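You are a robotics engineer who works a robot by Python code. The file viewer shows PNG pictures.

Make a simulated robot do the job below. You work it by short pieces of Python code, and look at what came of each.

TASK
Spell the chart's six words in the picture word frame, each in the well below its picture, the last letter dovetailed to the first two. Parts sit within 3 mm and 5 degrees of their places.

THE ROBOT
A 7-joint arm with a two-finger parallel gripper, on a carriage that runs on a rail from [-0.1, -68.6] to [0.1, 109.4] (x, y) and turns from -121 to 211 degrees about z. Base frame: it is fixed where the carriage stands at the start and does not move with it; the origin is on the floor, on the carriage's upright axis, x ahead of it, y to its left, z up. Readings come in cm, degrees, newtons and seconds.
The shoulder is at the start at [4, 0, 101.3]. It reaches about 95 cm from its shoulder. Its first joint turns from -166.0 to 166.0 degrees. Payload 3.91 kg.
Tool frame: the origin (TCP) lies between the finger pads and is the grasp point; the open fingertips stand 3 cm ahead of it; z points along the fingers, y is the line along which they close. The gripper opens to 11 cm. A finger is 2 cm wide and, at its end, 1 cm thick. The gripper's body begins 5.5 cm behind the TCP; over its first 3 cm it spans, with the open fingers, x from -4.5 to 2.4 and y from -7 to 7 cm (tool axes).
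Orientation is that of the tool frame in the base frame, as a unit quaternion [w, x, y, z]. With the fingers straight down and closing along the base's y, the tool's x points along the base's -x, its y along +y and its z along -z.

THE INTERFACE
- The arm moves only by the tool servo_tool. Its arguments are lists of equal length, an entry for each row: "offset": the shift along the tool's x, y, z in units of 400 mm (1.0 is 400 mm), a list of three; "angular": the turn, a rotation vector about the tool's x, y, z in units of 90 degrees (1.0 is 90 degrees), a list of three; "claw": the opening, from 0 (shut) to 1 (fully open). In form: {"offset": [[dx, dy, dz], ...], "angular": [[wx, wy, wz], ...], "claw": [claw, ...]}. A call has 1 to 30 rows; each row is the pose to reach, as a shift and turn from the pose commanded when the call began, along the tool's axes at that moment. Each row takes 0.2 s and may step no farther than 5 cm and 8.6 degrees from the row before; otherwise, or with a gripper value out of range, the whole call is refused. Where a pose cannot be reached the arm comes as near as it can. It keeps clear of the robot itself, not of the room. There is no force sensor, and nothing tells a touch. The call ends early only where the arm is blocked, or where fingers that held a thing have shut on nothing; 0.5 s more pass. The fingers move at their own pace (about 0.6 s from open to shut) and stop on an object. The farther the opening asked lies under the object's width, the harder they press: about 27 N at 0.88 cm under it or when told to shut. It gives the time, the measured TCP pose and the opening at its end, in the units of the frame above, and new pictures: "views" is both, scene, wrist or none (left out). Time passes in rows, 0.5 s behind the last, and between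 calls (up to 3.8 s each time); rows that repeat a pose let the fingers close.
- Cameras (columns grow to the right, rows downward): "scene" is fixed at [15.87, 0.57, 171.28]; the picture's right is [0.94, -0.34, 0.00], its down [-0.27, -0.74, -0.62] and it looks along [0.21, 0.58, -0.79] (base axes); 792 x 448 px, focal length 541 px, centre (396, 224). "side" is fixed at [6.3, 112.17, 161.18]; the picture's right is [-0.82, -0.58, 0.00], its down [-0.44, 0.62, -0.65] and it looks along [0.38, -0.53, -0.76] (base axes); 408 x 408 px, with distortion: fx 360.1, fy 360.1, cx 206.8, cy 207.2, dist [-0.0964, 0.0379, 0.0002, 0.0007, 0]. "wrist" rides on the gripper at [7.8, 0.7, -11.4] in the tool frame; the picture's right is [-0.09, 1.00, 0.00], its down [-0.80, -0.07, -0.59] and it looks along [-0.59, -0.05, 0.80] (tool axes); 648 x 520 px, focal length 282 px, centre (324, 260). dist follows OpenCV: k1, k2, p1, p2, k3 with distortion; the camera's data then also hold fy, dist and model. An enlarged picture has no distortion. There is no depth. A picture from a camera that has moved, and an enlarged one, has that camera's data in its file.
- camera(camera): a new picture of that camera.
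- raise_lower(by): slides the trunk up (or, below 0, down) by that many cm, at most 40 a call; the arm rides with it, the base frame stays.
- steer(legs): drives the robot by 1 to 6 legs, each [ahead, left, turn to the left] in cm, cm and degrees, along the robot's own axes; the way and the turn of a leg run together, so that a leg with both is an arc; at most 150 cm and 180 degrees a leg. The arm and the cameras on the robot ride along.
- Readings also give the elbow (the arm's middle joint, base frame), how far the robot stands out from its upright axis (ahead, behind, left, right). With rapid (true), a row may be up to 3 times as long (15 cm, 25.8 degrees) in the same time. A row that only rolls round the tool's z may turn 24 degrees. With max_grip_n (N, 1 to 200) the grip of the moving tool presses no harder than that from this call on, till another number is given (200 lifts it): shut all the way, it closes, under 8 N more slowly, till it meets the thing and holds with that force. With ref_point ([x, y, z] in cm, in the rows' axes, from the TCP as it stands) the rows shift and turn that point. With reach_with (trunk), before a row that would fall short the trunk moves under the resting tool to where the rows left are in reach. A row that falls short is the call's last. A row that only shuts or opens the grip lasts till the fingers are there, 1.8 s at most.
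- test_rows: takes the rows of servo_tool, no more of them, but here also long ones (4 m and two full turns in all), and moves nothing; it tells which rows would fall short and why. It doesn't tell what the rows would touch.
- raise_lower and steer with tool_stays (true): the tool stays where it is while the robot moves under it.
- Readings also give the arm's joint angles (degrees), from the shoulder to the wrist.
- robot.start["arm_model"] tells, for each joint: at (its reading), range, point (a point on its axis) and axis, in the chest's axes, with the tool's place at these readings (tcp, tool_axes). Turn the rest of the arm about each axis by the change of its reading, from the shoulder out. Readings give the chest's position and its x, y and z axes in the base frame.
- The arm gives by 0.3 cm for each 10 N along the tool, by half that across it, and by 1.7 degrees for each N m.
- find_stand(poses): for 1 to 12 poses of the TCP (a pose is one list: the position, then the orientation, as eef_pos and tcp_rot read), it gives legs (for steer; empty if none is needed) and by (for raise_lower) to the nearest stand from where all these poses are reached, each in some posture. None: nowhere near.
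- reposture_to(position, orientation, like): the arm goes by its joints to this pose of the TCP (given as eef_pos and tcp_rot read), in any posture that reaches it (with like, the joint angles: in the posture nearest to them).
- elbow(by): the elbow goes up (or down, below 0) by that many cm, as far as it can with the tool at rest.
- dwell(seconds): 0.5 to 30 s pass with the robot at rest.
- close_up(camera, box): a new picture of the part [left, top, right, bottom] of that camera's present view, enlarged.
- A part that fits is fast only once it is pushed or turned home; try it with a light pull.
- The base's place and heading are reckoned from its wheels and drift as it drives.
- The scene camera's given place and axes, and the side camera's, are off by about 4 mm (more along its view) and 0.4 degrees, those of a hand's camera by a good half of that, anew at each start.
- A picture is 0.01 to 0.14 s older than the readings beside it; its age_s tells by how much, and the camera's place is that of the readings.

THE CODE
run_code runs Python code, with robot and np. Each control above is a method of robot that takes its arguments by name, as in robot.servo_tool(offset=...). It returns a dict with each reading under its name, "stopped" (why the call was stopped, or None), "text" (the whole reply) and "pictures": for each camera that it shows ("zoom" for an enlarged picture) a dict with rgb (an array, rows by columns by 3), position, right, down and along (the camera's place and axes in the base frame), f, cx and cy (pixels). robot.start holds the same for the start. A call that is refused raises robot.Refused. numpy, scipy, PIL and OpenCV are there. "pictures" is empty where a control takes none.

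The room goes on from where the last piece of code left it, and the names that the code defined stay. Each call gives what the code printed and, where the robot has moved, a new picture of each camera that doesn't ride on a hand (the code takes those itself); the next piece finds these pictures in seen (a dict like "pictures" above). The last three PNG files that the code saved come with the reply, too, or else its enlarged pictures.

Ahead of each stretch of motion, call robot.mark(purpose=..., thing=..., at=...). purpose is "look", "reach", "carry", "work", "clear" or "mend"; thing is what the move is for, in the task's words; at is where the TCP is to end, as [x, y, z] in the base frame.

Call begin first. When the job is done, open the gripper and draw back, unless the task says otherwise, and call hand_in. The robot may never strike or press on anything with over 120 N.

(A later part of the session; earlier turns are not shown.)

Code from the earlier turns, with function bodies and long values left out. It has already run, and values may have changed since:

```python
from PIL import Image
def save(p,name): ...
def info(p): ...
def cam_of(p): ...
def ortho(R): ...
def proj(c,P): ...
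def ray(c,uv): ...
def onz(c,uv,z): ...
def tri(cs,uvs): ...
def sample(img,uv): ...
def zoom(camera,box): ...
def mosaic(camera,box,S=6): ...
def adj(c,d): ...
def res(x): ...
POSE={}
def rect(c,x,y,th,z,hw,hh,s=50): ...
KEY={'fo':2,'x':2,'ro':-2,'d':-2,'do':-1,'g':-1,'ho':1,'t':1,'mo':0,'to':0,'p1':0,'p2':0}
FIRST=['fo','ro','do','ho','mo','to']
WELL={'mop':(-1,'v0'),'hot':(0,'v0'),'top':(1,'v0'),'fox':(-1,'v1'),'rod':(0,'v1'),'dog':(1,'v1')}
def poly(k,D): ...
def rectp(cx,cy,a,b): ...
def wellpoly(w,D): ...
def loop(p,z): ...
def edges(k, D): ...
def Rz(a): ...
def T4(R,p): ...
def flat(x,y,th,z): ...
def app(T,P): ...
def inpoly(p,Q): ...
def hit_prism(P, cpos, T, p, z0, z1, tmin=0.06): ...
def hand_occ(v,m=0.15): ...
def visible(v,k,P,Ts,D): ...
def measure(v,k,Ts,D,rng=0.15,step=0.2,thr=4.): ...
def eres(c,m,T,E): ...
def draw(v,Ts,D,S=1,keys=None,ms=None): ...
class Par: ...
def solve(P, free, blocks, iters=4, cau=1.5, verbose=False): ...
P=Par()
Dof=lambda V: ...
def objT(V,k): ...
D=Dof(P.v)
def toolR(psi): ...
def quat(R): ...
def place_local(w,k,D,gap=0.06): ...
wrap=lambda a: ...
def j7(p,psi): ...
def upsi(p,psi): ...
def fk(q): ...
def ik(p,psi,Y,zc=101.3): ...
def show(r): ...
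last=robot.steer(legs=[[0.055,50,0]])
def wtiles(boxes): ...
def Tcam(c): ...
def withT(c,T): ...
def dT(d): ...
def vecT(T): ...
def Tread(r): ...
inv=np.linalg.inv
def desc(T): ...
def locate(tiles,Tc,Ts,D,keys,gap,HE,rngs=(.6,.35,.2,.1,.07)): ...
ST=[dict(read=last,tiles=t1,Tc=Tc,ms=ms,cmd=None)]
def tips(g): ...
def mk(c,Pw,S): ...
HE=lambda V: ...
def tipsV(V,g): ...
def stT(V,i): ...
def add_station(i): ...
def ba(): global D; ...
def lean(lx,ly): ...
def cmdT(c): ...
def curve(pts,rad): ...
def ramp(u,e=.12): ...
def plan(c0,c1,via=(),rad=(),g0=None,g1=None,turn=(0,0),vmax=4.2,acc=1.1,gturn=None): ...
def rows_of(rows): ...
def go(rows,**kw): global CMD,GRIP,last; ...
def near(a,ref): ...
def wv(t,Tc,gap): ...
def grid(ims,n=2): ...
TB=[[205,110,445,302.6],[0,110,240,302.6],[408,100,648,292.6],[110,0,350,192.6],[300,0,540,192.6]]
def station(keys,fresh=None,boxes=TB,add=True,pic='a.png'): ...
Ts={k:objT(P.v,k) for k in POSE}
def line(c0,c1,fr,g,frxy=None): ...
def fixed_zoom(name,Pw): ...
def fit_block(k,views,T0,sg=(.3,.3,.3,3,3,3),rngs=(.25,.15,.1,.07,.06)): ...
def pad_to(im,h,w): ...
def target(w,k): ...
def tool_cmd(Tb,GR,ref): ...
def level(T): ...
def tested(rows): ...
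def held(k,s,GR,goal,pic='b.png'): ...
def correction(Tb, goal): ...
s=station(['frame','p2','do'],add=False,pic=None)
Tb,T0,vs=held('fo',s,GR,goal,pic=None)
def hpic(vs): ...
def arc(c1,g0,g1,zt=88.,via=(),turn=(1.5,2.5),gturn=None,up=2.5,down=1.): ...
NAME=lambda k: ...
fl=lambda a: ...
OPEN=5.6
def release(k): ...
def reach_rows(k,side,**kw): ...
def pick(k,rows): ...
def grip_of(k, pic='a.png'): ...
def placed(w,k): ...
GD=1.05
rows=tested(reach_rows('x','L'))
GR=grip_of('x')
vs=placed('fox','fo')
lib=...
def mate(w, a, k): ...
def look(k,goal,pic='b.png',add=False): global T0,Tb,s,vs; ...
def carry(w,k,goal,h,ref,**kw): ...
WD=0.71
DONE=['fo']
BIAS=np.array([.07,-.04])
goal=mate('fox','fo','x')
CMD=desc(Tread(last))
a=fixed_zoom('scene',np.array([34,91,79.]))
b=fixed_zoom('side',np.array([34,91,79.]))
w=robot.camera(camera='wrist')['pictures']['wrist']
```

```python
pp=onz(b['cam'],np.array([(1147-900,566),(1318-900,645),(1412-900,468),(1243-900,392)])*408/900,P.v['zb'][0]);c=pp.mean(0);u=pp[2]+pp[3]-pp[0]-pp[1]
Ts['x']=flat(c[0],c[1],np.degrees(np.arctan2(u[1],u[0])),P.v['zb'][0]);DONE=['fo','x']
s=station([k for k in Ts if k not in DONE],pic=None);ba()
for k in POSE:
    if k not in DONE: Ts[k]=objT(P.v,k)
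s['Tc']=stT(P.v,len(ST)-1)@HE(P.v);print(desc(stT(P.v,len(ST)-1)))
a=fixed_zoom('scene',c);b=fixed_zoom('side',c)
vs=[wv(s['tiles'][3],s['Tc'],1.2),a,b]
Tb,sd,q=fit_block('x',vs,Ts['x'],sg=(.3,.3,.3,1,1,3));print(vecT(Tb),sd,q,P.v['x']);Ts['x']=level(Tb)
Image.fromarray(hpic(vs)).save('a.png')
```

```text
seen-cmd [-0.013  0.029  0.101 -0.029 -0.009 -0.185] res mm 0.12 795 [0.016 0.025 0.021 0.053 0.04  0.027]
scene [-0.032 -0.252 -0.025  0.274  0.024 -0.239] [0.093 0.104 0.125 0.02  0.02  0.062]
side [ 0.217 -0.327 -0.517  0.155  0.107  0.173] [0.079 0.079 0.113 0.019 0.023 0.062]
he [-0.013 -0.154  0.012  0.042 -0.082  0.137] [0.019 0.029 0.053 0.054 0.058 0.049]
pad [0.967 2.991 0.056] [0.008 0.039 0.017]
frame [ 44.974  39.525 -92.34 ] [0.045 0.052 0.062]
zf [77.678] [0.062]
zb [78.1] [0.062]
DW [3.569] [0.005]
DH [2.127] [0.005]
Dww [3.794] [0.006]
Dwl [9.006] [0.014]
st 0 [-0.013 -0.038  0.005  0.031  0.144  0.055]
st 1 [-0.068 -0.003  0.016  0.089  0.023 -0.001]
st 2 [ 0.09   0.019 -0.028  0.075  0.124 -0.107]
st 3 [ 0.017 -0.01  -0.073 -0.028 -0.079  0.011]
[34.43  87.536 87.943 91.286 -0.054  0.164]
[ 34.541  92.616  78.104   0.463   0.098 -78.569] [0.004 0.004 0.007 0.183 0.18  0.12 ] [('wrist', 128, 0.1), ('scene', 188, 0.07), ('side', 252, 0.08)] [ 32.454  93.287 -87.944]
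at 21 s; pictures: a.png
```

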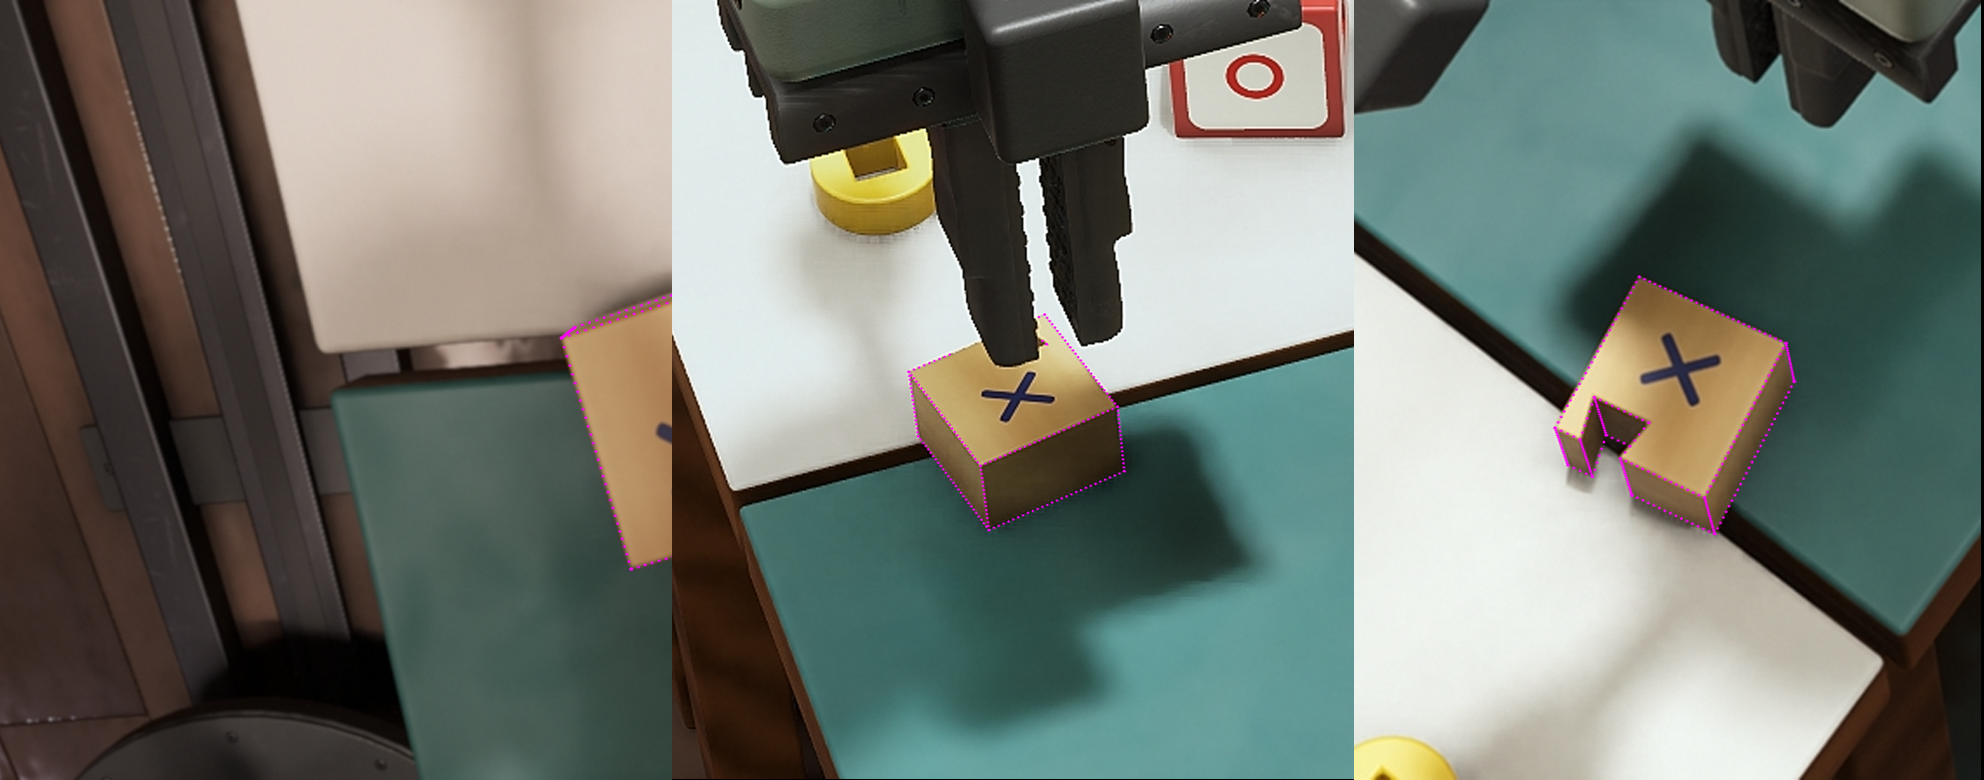

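```python
CMD=np.array([34.43,87.53,87.92,91.29,-.06,.18]);GD=1.22;FORCE=22
def grasp_cmd(k,side):
    T=Ts[k];p=app(T,np.array([.1 if k in FIRST else .2,0,0]));psi=upsi(p,desc(T)[3]+(180 if side=='L' else 0))
    return np.r_[p[:2],P.v['zb'][0]-GD+3-.08,psi,0,0]
c1=grasp_cmd('x','L');c1[2]+=.04
rows=plan(CMD,c1,[np.r_[c1[:2],86]],[(5,3.5)],OPEN,OPEN,turn=(0,3));rows=tested(np.vstack([rows,np.r_[c1,0]]));print(rows)
robot.mark(purpose='mend',thing='the "x" block, which slipped out of the fingers',at=fl(c1[:3]))
go(rows,max_grip_n=FORCE);GR=grip_of('x')
```

```text
[[ 34.443  87.95   87.754  91.465  -0.059   0.177   5.6  ]
 [ 34.479  89.116  87.211  93.279  -0.048   0.145   5.6  ]
 [ 34.532  90.852  86.     96.553  -0.029   0.087   5.6  ]
 [ 34.576  92.273  83.69  100.793  -0.004   0.011   5.6  ]
 [ 34.58   92.42   81.578 101.432   0.      0.      5.6  ]
 [ 34.58   92.42   80.291 101.432   0.      0.      5.6  ]
 [ 34.58   92.42   79.84  101.432   0.      0.      5.6  ]
 [ 34.58   92.42   79.84  101.432   0.      0.      0.   ]]
8 rows t 23.6 cmd [ 34.58   92.42   79.84  101.432   0.      0.   ] read-cmd [-0.11   0.08  -0.07   0.013 -0.177  0.145] gap 3.51 q [-63.3, 42.3, -11.5, 102.0, 12.9, 37.0, 122.7] trunk [-45.8, 13.2] stopped None
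block moved [-0.011  0.009 -0.24 ] seen-cmd [ 0.001  0.061 -0.014  0.046 -0.143  0.136] tool in block [   0.151    0.004    1.722 -179.714   -0.161   -0.114] res 0.12
at 24 s; pictures: scene, side, a.png
```

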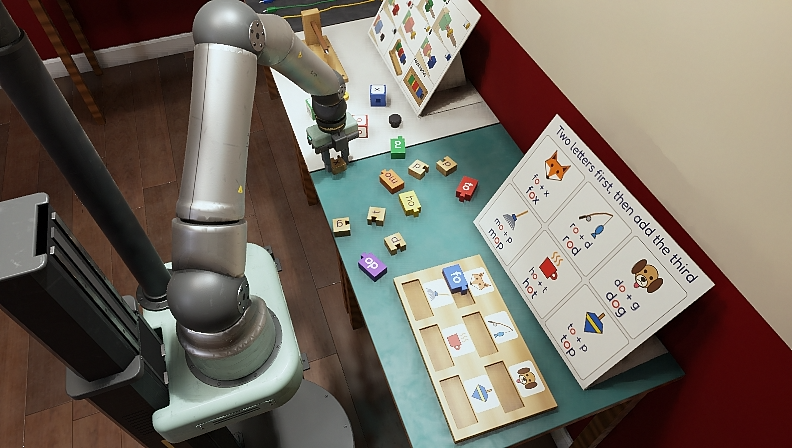

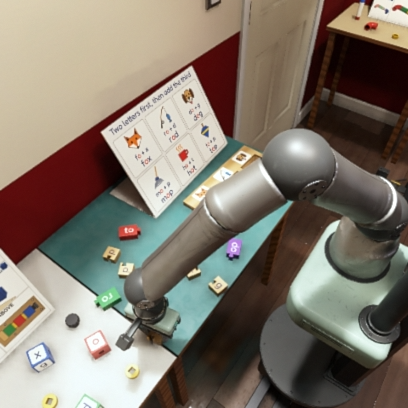

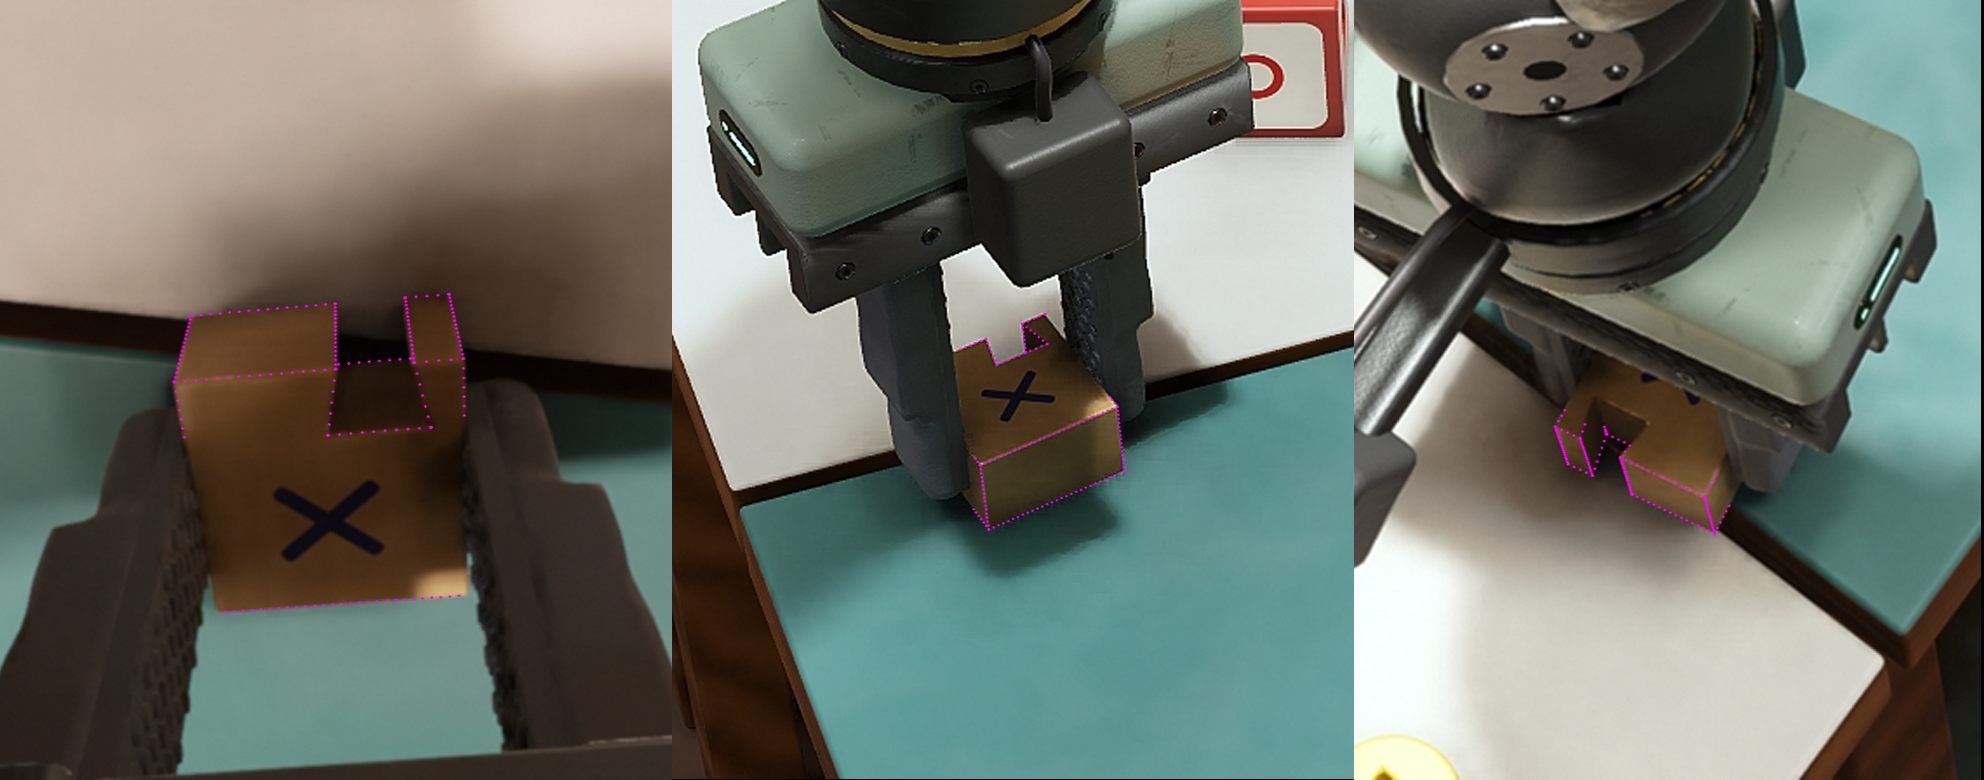

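```python
vs=placed('fox','fo');BIAS=np.array([.05,0.])
goal=mate('fox','fo','x')
carry('fox','x',goal,D['H']+.4,88,zt=86.3,up=2.)
look('x',goal)
```

```text
fo lies at [-0.057  0.004  0.003 -0.209 -0.096 -0.237] [0.007 0.005 0.011 0.216 0.171 0.114] [('scene', 199, 0.06), ('side', 120, 0.45)]
slack 0.232 mate vs nominal [-0.037 -0.014 -0.     0.     0.    -0.166]
17 rows t 27.3 cmd [47.429 47.476 83.344 87.78   0.     0.   ] read-cmd [-0.129 -0.166 -0.034 -0.049  0.165  0.159] gap 3.51 q [-13.0, 30.1, -19.0, 120.3, 18.1, 32.1, 72.9] trunk [-45.8, 13.2] stopped None
seen-cmd [ 0.049 -0.046 -0.082  0.06  -0.047  0.298] res mm 0.07 434 [0.02  0.025 0.01  0.081 0.049 0.048]
x by grip    [0.042 0.002 2.446 0.054 0.135 0.06 ]
x by fitting [ 0.027 -0.002  2.467  0.097 -0.283  0.268] sd [0.004 0.006 0.007 0.237 0.189 0.148] [('wrist', 151, 0.13), ('scene', 88, 0.09), ('side', 163, 0.09)]
  bottom centre [0.038 0.001] tool in block [   0.178    0.01     1.7   -179.923   -0.579   -0.156]
at 27 s; pictures: scene, side, b.png
```

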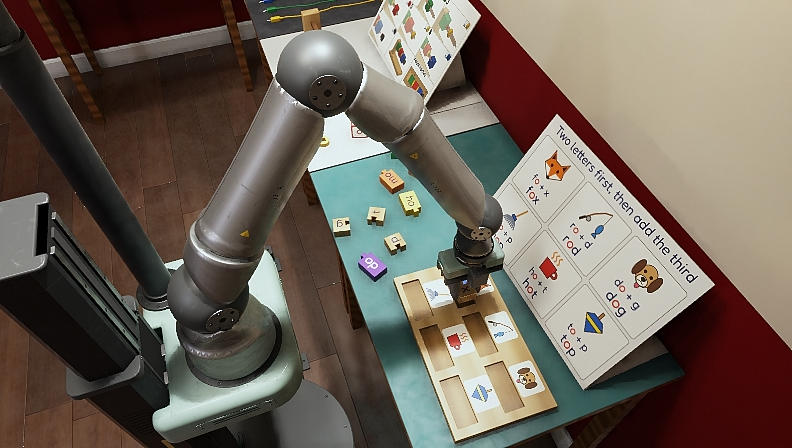

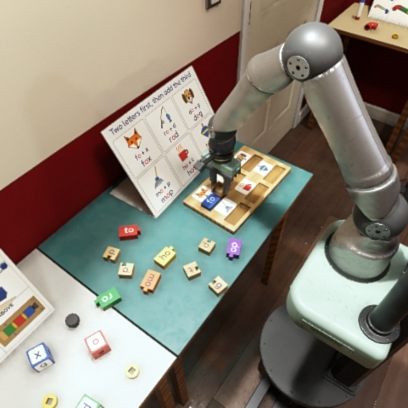

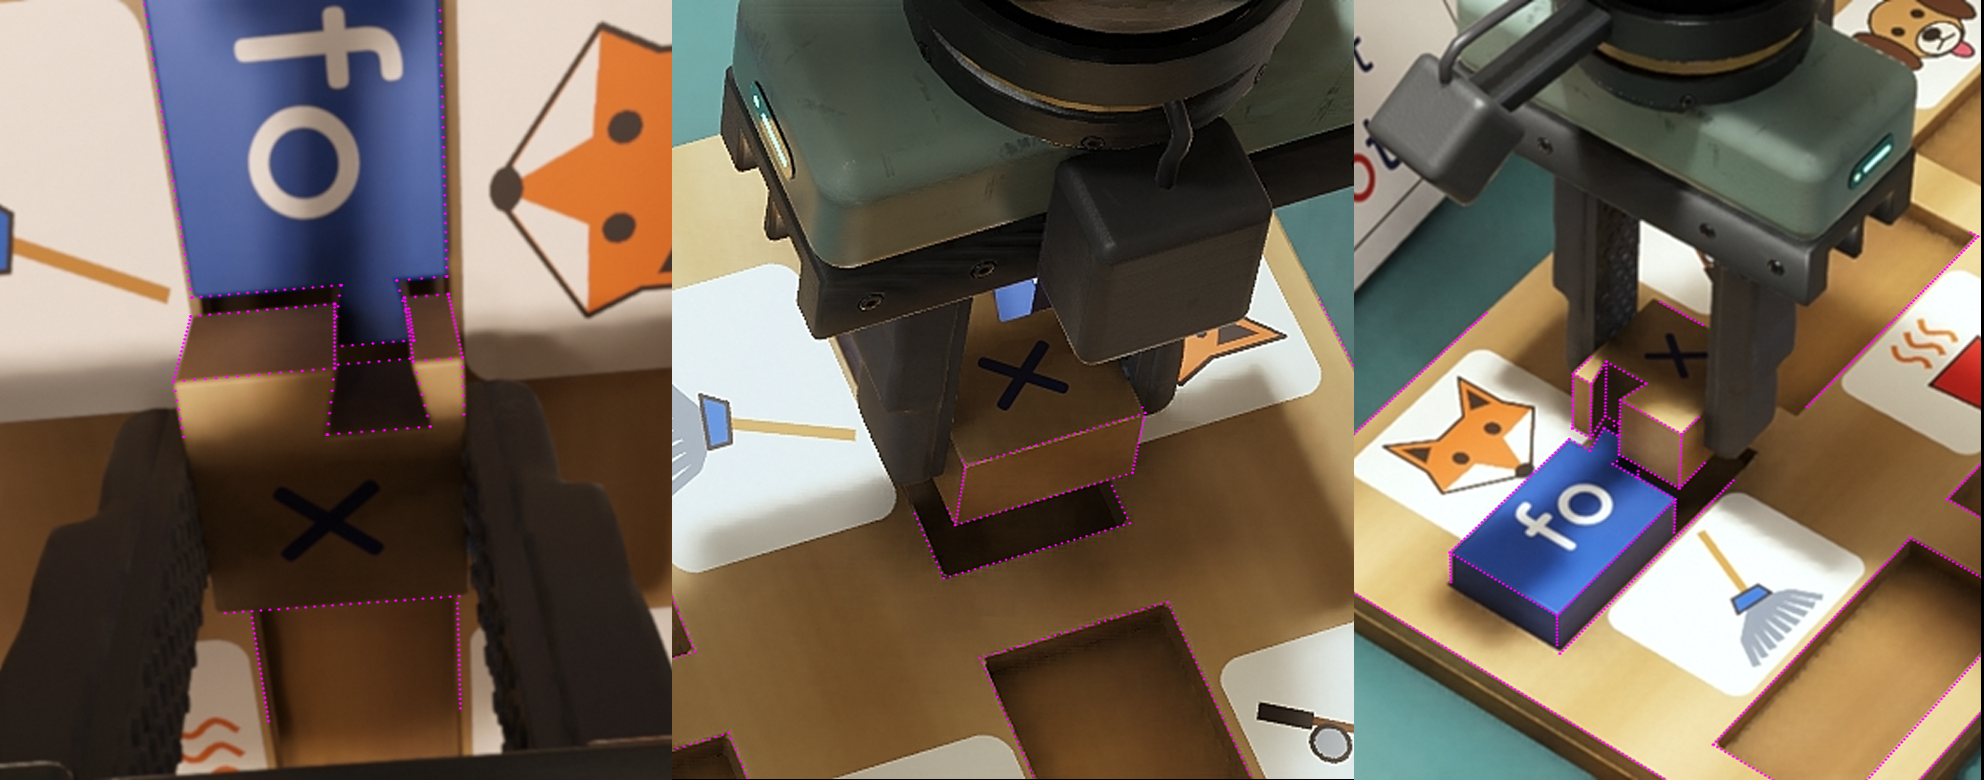

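```python
c1=CMD+np.array([.025,.015,-.75,-.15,0,0])
go(line(CMD,c1,[.25,.6,1],0,[1,1,1]))
look('x',goal)
```

```text
3 rows t 28.4 cmd [47.454 47.491 82.594 87.63   0.     0.   ] read-cmd [-0.084 -0.031  0.006  0.101  0.165  0.159] gap 3.51 q [-12.6, 31.0, -18.5, 120.3, 18.6, 31.2, 72.6] trunk [-45.8, 13.2] stopped None
seen-cmd [ 0.005 -0.016  0.005  0.16  -0.066  0.413] res mm 0.08 410 [0.02  0.026 0.009 0.085 0.05  0.05 ]
x by grip    [-0.006 -0.019  1.783  0.03   0.249  0.009]
x by fitting [-0.018 -0.031  1.816 -0.026 -0.386  0.216] sd [0.004 0.006 0.008 0.266 0.22  0.159] [('wrist', 120, 0.21), ('scene', 89, 0.05), ('side', 125, 0.07)]
  bottom centre [-0.004 -0.032] tool in block [   0.182    0.014    1.687 -179.92    -0.796   -0.056]
at 28 s; pictures: scene, side, b.png
```

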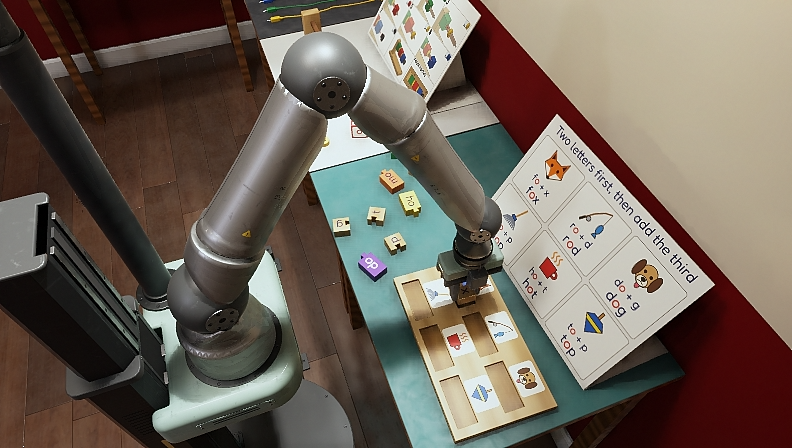

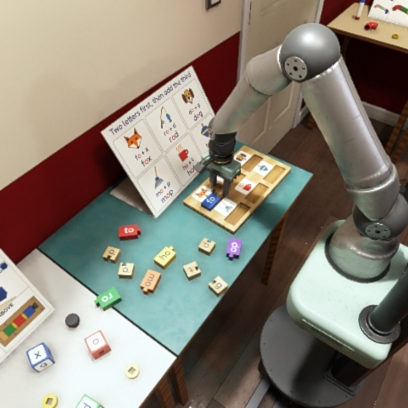

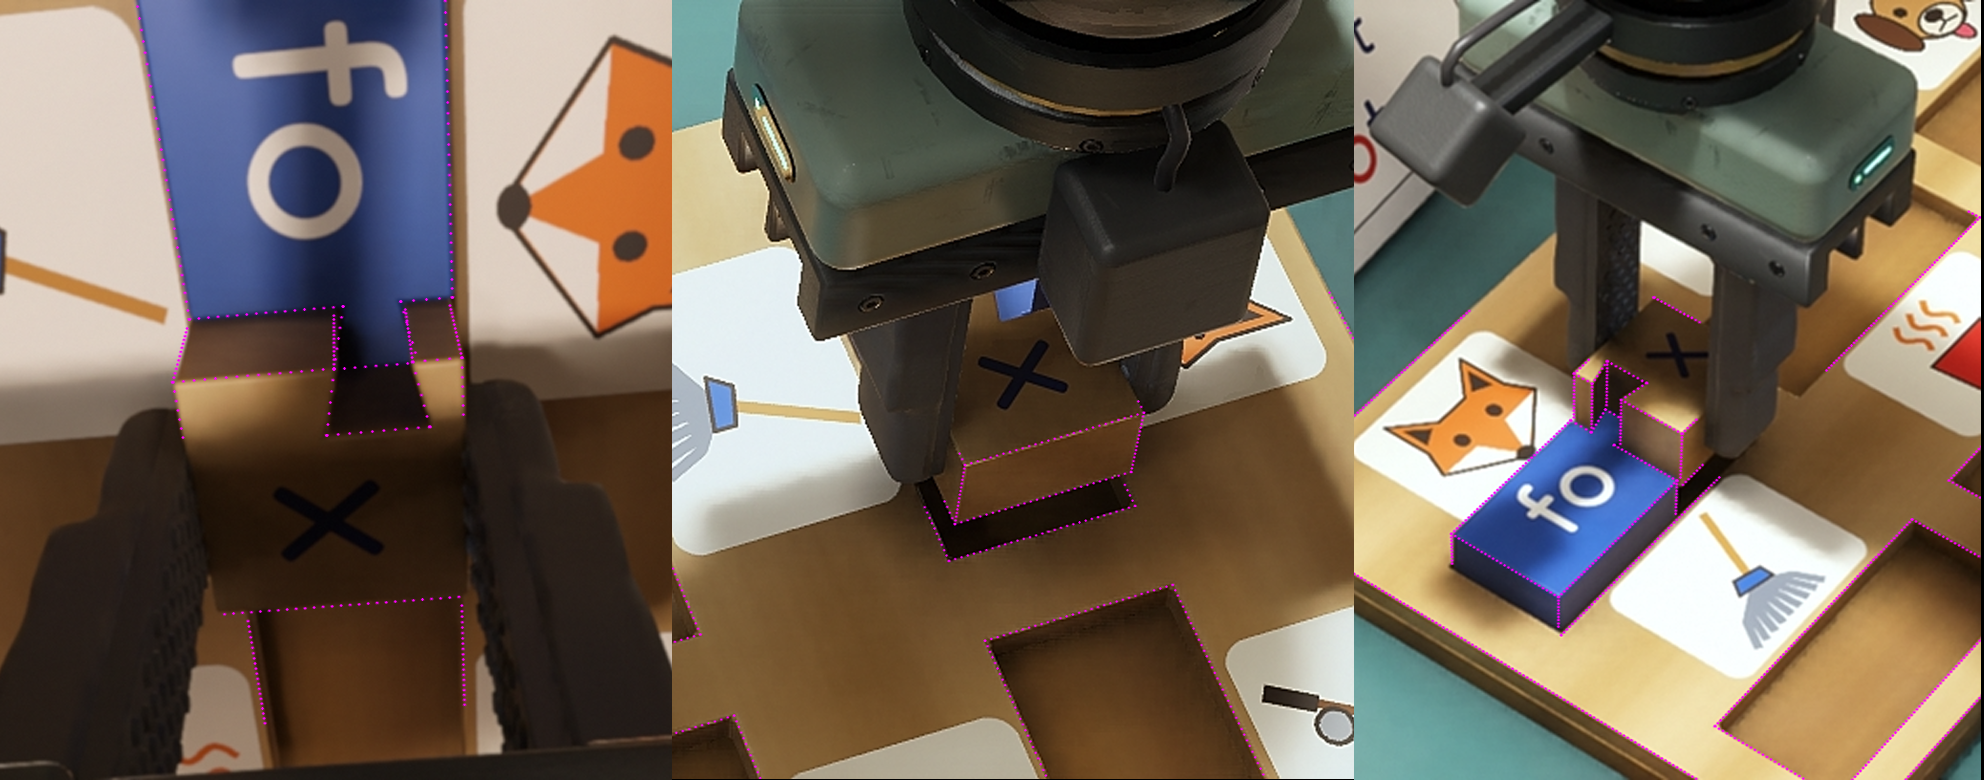

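```python
c1=CMD+np.array([.025,0,-1.8-.12,0,0,0])
robot.mark(purpose='work',thing='the "x" block, pressed home on the dovetail of "fo"',at=fl(c1[:3]))
go(line(CMD,c1,[.22,.48,.7,.88,1],0,[1,1,1,1,1]))
look('x',goal)
```

```text
5 rows t 29.5 cmd [47.479 47.491 80.674 87.63   0.     0.   ] read-cmd [ 0.011 -0.011  0.126  0.101  0.165  0.159] gap 3.51 q [-11.6, 33.3, -17.3, 120.3, 19.8, 29.0, 71.5] trunk [-45.8, 13.2] stopped None
seen-cmd [ 0.035  0.04   0.117  0.228 -0.072  0.285] res mm 0.08 346 [0.017 0.025 0.009 0.091 0.049 0.051]
x by grip    [-0.06   0.033 -0.025  0.03   0.121  0.078]
x by fitting [-0.07   0.031  0.019  0.279  1.085  0.168] sd [0.007 0.007 0.013 0.358 0.414 0.235] [('wrist', 48, 0.07), ('scene', 48, 0.03), ('side', 31, 0.17)]
  bottom centre [-0.11   0.041] tool in block [   0.132    0.014    1.68  -179.802    0.803   -0.364]
at 30 s; pictures: scene, side, b.png
```

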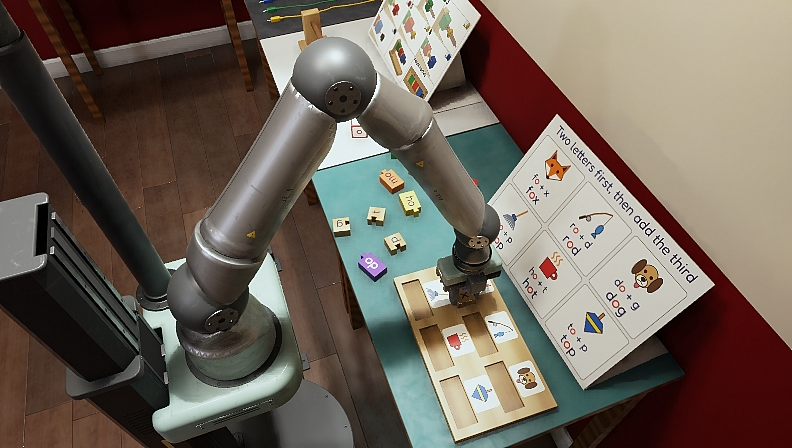

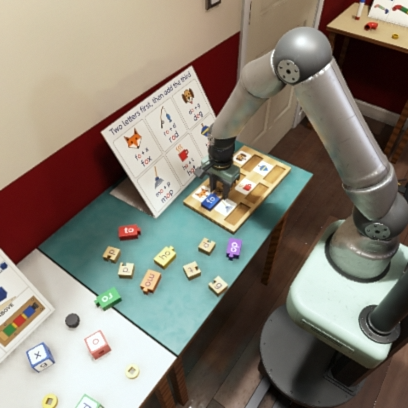

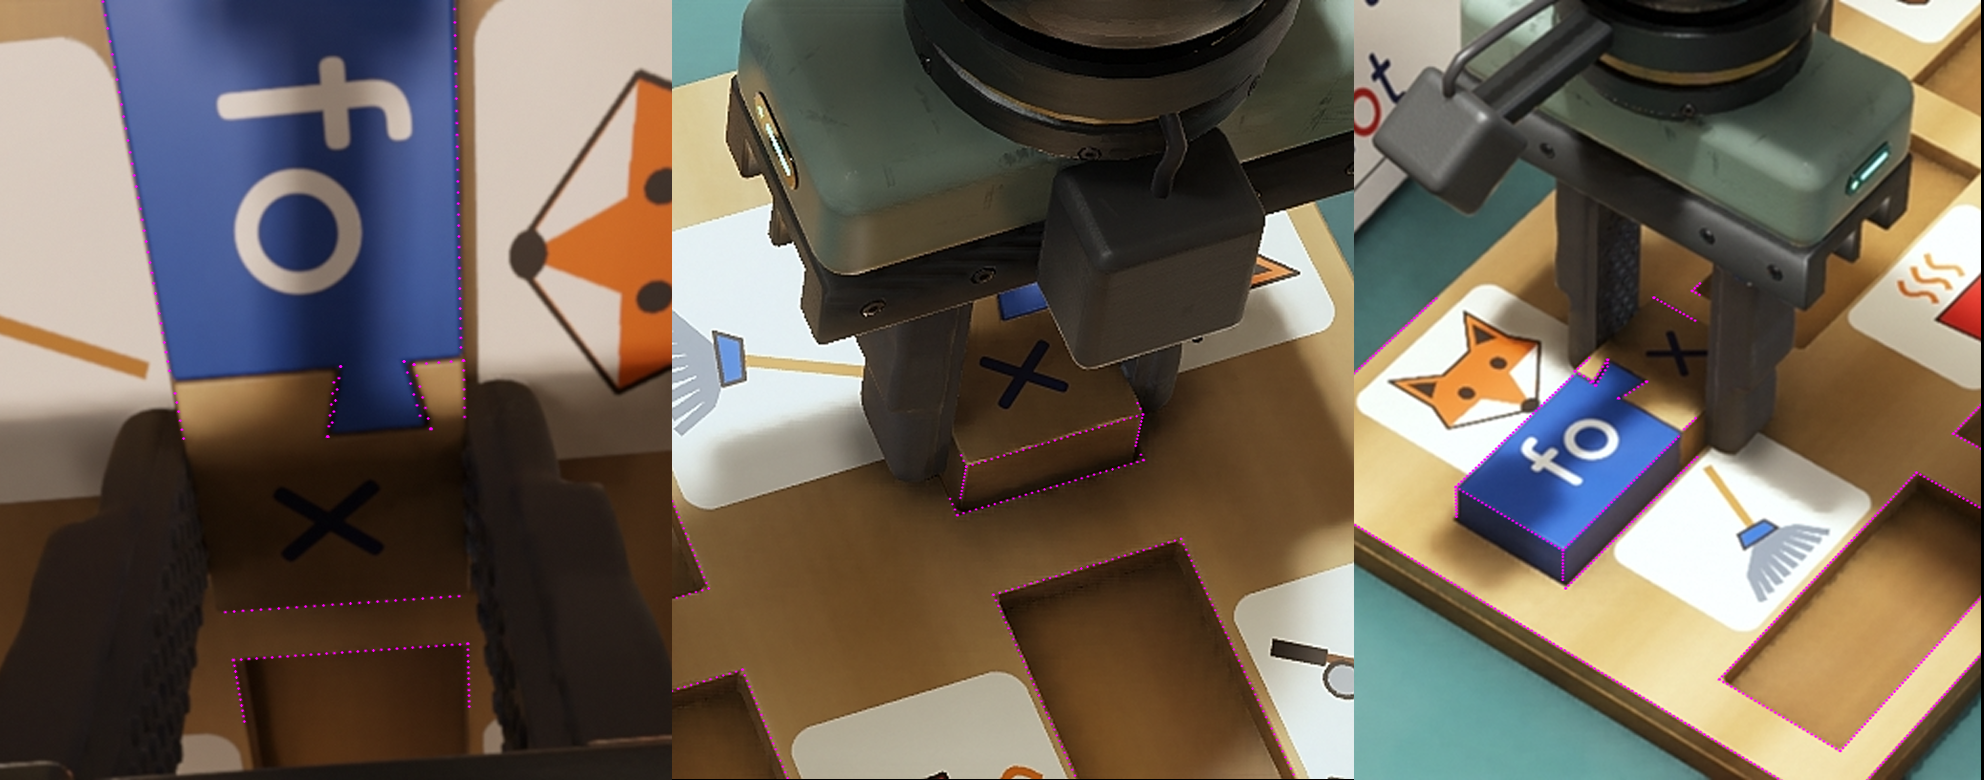

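```python
home=CMD.copy();home[2]+=.12
robot.mark(purpose='work',thing='the dovetail of "fo" and "x": press home and a light pull',at=fl(home[:3]))
up=lambda z:np.r_[home+[0,-.03,z,0,0,0],0]
go([up(-.4),up(-.1),up(.3)])
look('x',goal)
Tf,sd,q=fit_block('fo',vs,Ts['fo']);print('fo',vecT(inv(target('fox','fo'))@Tf),sd,q)
```

```text
3 rows t 30.6 cmd [47.479 47.461 81.094 87.63   0.     0.   ] read-cmd [-0.039 -0.041 -0.054  0.101  0.165  0.159] gap 3.51 q [-11.8, 32.9, -17.5, 120.3, 19.7, 29.3, 71.7] trunk [-45.8, 13.2] stopped None
seen-cmd [ 0.03   0.065 -0.078  0.178 -0.079  0.339] res mm 0.08 359 [0.017 0.025 0.009 0.087 0.048 0.051]
x by grip    [-0.057  0.029  0.2    0.021  0.174  0.028]
x by fitting [-0.05   0.022  0.187  0.012  0.479 -0.005] sd [0.006 0.007 0.009 0.322 0.267 0.192] [('wrist', 71, 0.07), ('scene', 50, 0.07), ('side', 57, 0.04)]
  bottom centre [-0.068  0.022] tool in block [   0.134    0.011    1.735 -179.68     0.144   -0.106]
fo [-0.054 -0.006  0.003 -0.438 -0.214  0.041] [0.012 0.006 0.013 0.302 0.227 0.137] [('wrist', 93, 0.15), ('side', 136, 0.05)]
at 31 s; pictures: scene, side, b.png
```

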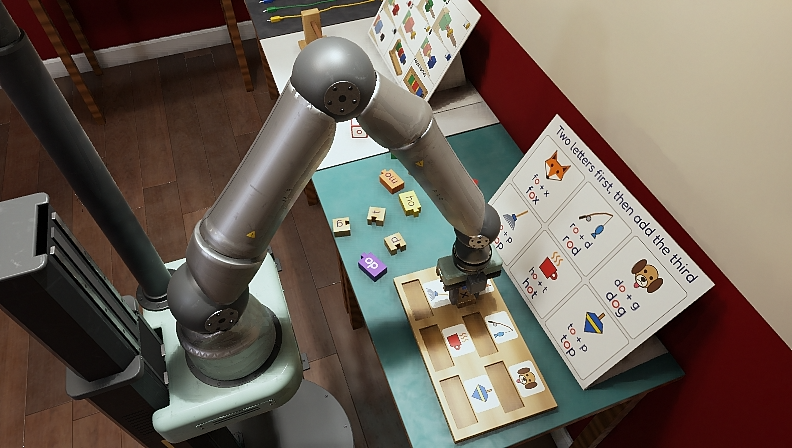

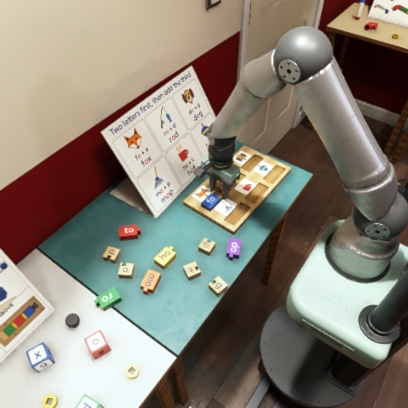

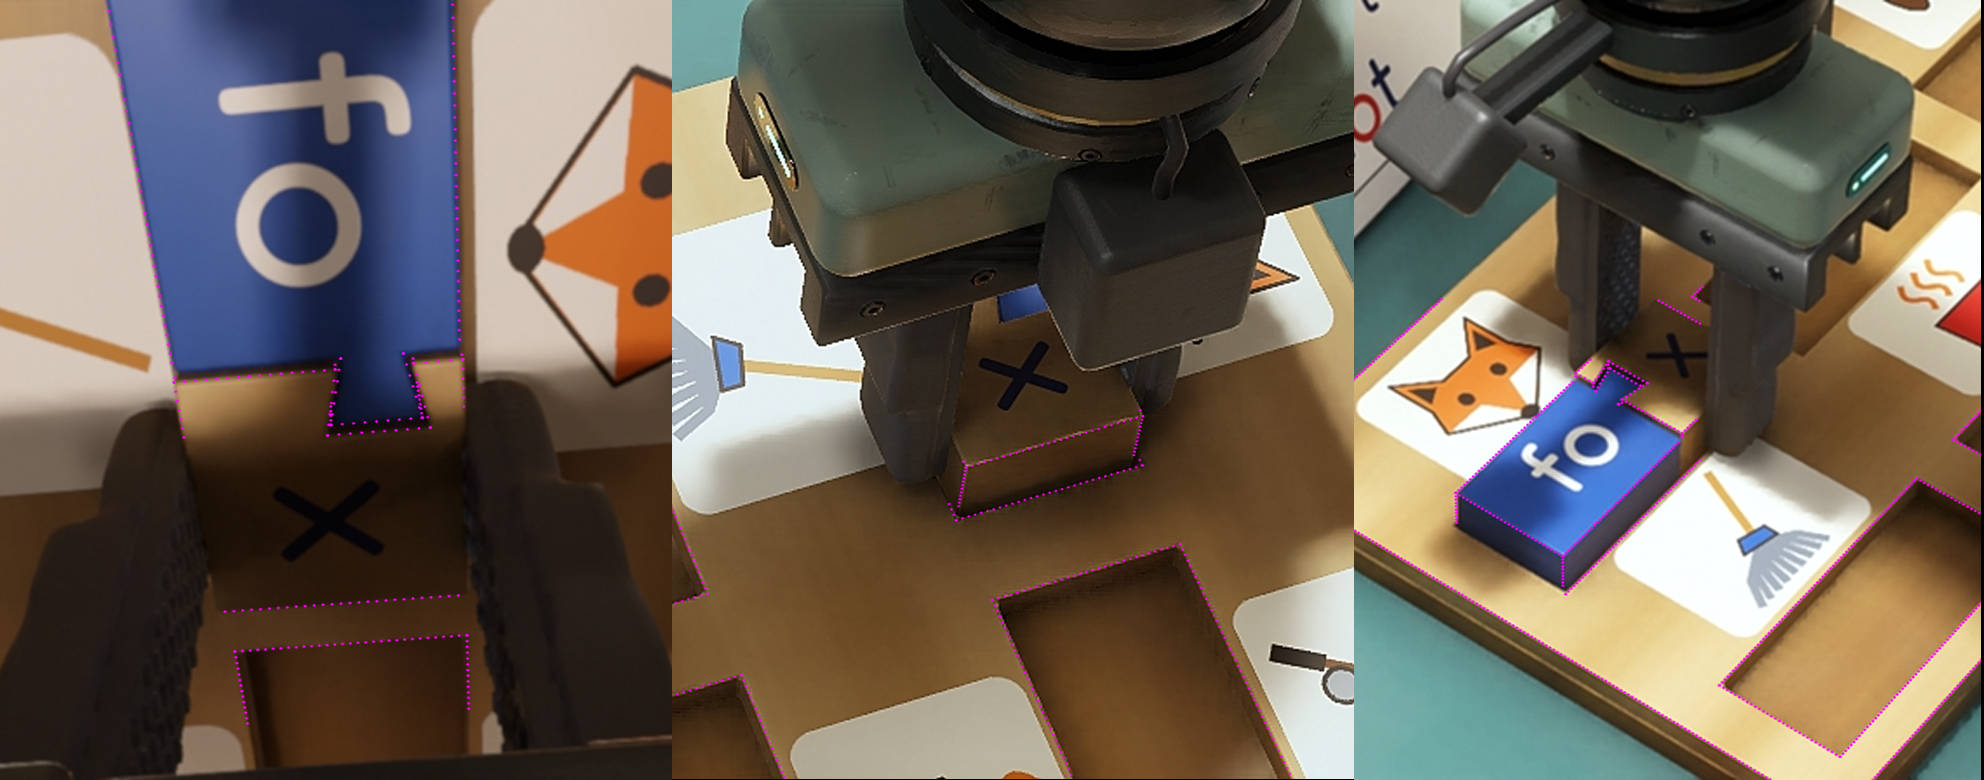

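```python
robot.mark(purpose='work',thing='the "x" block, pressed home on the dovetail of "fo"',at=fl(home[:3]))
go([up(-.25),up(-.02)])
look('x',goal,pic=None)
assert abs(vecT(inv(goal)@T0)[2])<.1
def reach_rows(k,side,**kw):
    c1=grasp_cmd(k,side);c1[2]+=.06
    return tested(np.vstack([arc(c1,OPEN,OPEN,down=2.5,turn=(2,3),**kw),np.r_[c1,0]]))
def pick(k,rows):
    robot.mark(purpose='reach',thing=NAME(k),at=fl(rows[-1,:3]));go(rows,max_grip_n=FORCE);DONE.append(k)
GD=1.2
rows=reach_rows('ro','R',zt=87)
release('x');pick('ro',rows);GR=grip_of('ro');vs=placed('fox','fo');vs=placed('fox','x')
Image.fromarray(vs[0]['cam']['img']).save('b.png')
```

```text
2 rows t 31.3 cmd [47.479 47.461 80.774 87.63   0.     0.   ] read-cmd [-0.029 -0.011  0.066  0.101  0.165  0.159] gap 3.51 q [-11.7, 33.3, -17.3, 120.3, 19.8, 29.0, 71.5] trunk [-45.8, 13.2] stopped None
seen-cmd [ 0.036  0.07   0.009  0.204 -0.13   0.285] res mm 0.08 349 [0.016 0.025 0.009 0.091 0.049 0.051]
x by grip    [-0.06   0.033 -0.033 -0.028  0.118  0.055]
x by fitting [-0.047  0.024 -0.042 -0.043  0.728  0.089] sd [0.007 0.008 0.014 0.356 0.445 0.227] [('wrist', 47, 0.1), ('scene', 47, 0.05), ('side', 30, 0.1)]
  bottom centre [-0.074  0.022] tool in block [   0.119    0.013    1.732 -179.748    0.449   -0.1  ]
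1 rows t 31.9 cmd [47.479 47.461 80.774 87.63   0.     0.   ] read-cmd [-0.029 -0.011  0.076  0.101  0.165  0.159] gap 5.59 q [-11.6, 33.3, -17.3, 120.3, 19.9, 29.0, 71.5] trunk [-45.8, 13.2] stopped None
18 rows t 36.5 cmd [50.544 92.869 79.88  71.637  0.     0.   ] read-cmd [-0.044  0.101 -0.03   0.131 -0.042  0.253] gap 3.5 q [-54.8, 56.1, -20.0, 75.0, 21.3, 52.5, 138.1] trunk [-45.8, 13.2] stopped None
block moved [-0.001  0.135 -0.045] seen-cmd [-0.101  0.136  0.041  0.1   -0.024  0.264] tool in block [0.199 0.004 1.821 0.145 0.243 0.107] res 0.1
fo lies at [-0.087  0.023 -0.063 -0.215  0.162 -0.006] [0.009 0.006 0.012 0.228 0.227 0.165] [('scene', 127, 0.06), ('side', 102, 0.49)]
x lies at [-0.139  0.032 -0.086  0.08  -0.008  0.189] [0.01  0.008 0.019 0.254 0.284 0.252] [('scene', 109, 0.05), ('side', 40, 0.49)]
at 37 s; pictures: scene, side, a.png, b.png
```

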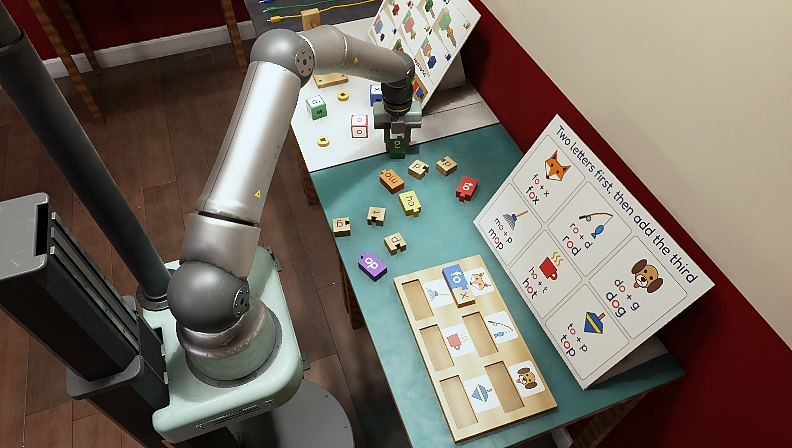

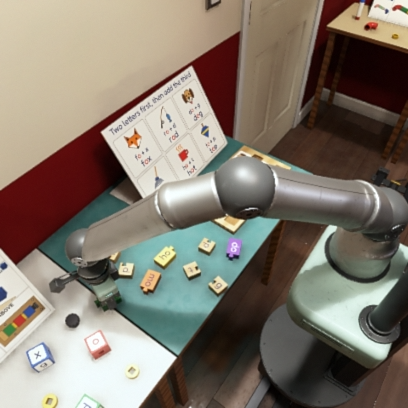

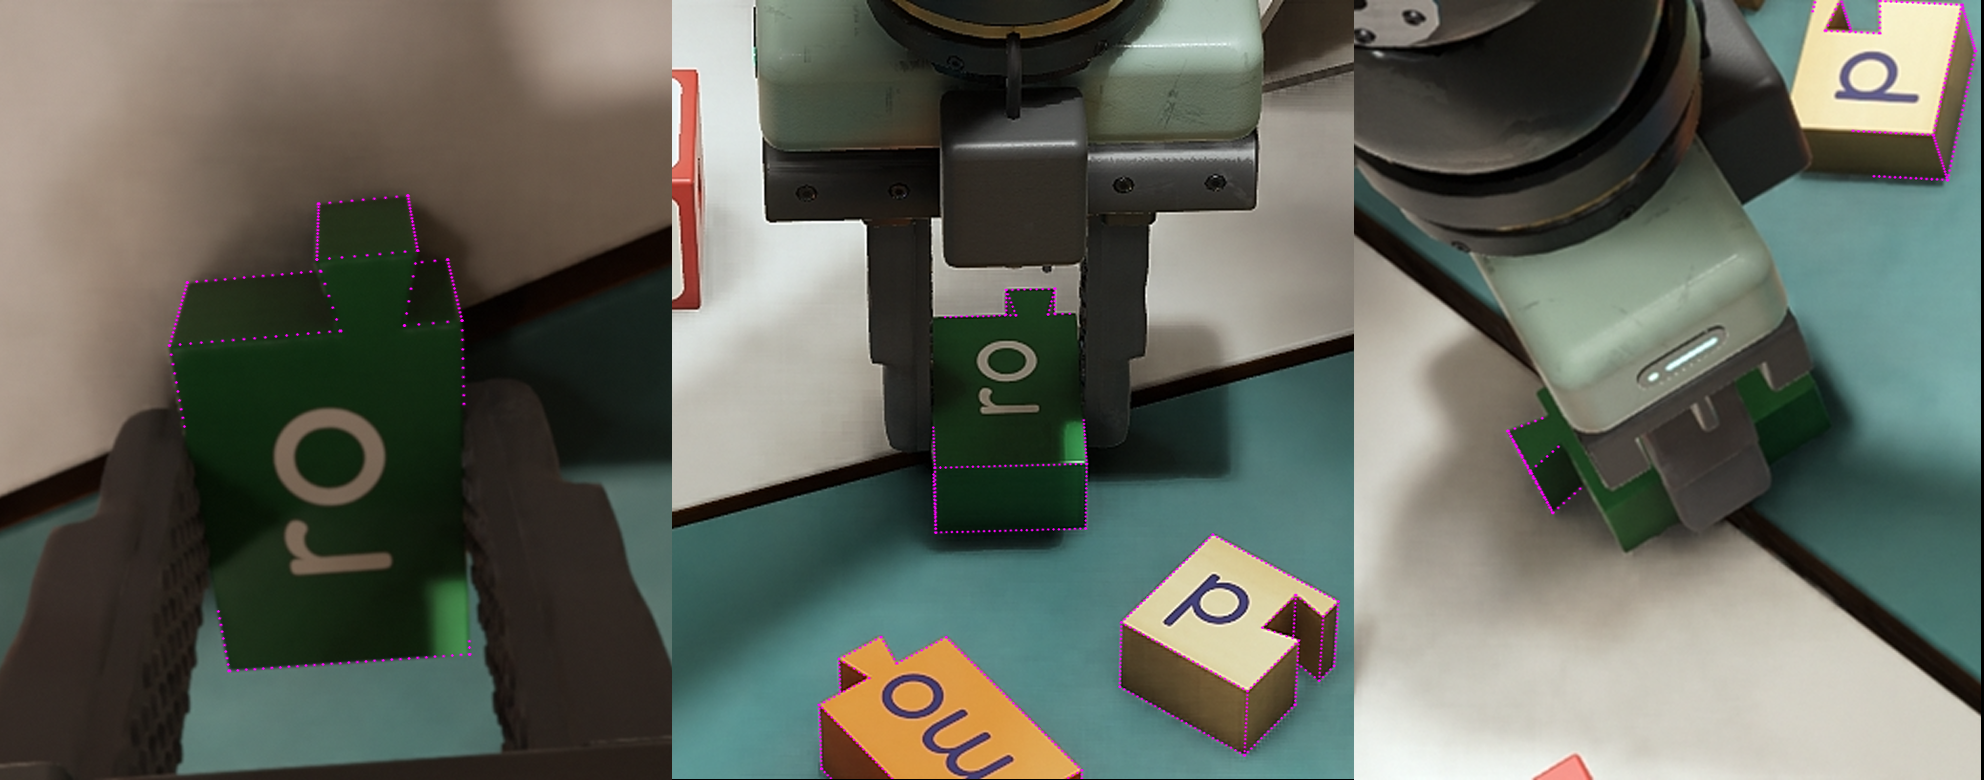

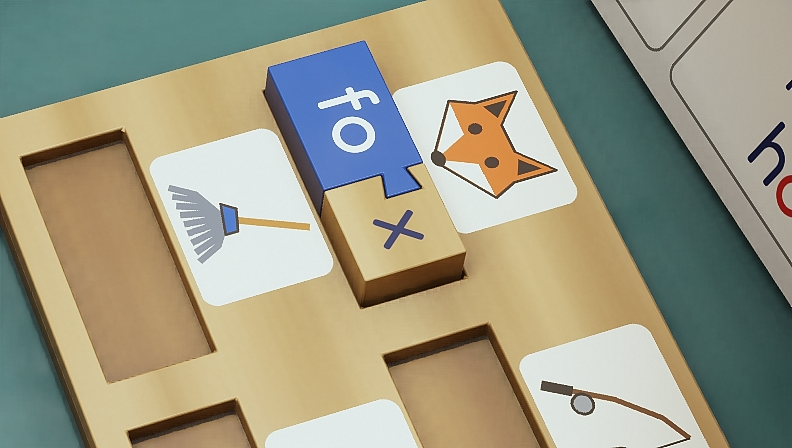

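```python
_fit=fit_block
def fit_block(k,views,T0,**kw):
    Tb,sd,q=_fit(k,views,T0,**kw);bad=[t for t,n,e in q if e>.3 and t!='wrist']
    if bad and len(bad)<len(q): Tb,sd,q=_fit(k,[v for v in views if v['name'] not in bad],T0,**kw)
    return Tb,sd,q
def placed(w,k,free_z=False):
    goal=target(w,k);vs=[fixed_zoom('scene',goal[:3,3]),fixed_zoom('side',goal[:3,3])];T=level(Ts[k]);T[2,3]=goal[2,3]
    Tb,sd,q=fit_block(k,vs,T,sg=(.2,.2,.2 if free_z else .005,.1,.1,2),rngs=(.2,.12,.08,.07));Ts[k]=Tb
    print(k,'lies at',vecT(inv(goal)@Tb),q);return vs
def frame_check():
    vs=[fixed_zoom('scene',app(Ts['frame'],np.array([u,v,0.]))) for u,v in((-13,-3),(13,-3),(0,0))]
    Tb,sd,q=_fit('frame',vs,Ts['frame'],sg=(.2,.2,.001,.001,.001,1),rngs=(.15,.08));print('frame moved',vecT(inv(Ts['frame'])@Tb)[[0,1,5]],q);return Tb
vs=placed('fox','fo');vs=placed('fox','x');frame_check()
BIAS=np.array([.03,0.])
def first_goal(w,k): return target(w,k)@flat(-.0,0,0,0)
goal=first_goal('rod','ro')
carry('rod','ro',goal,WD+.45,268,zt=86.5,up=2.,turn=(1.5,3.2),down=2.)
look('ro',goal,add=True)
```

```text
fo lies at [-0.036  0.002  0.    -0.034  0.079 -0.045] [('scene', 153, 0.11)]
x lies at [-0.096  0.007 -0.     0.013  0.004  0.263] [('scene', 111, 0.05)]
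frame moved [ 0.001 -0.001  0.001] [('scene', 330, 0.07), ('scene', 313, 0.1), ('scene', 410, 0.07)]
29 rows t 42.9 cmd [ 47.201  41.061  82.075 267.805   0.      0.   ] read-cmd [-0.131  0.049 -0.085  0.25   0.     0.   ] gap 3.49 q [27.6, 32.3, 19.4, 119.4, -19.7, 31.3, -82.1] trunk [-45.8, 13.2] stopped None
seen-cmd [-0.079  0.155 -0.02   0.098  0.068  0.01 ] res mm 0.11 304 [0.026 0.03  0.011 0.098 0.066 0.054]
ro by grip    [-0.158 -0.117  1.14  -0.039  0.256  0.098]
ro by fitting [-0.15  -0.107  1.136 -0.006  0.627  0.262] sd [0.004 0.005 0.007 0.209 0.168 0.088] [('wrist', 163, 0.13), ('scene', 120, 0.18), ('side', 137, 0.11)]
  bottom centre [-0.173 -0.108] tool in block [ 0.179 -0.005  1.826 -0.018  0.614  0.072]
at 43 s; pictures: scene, side, b.png
```

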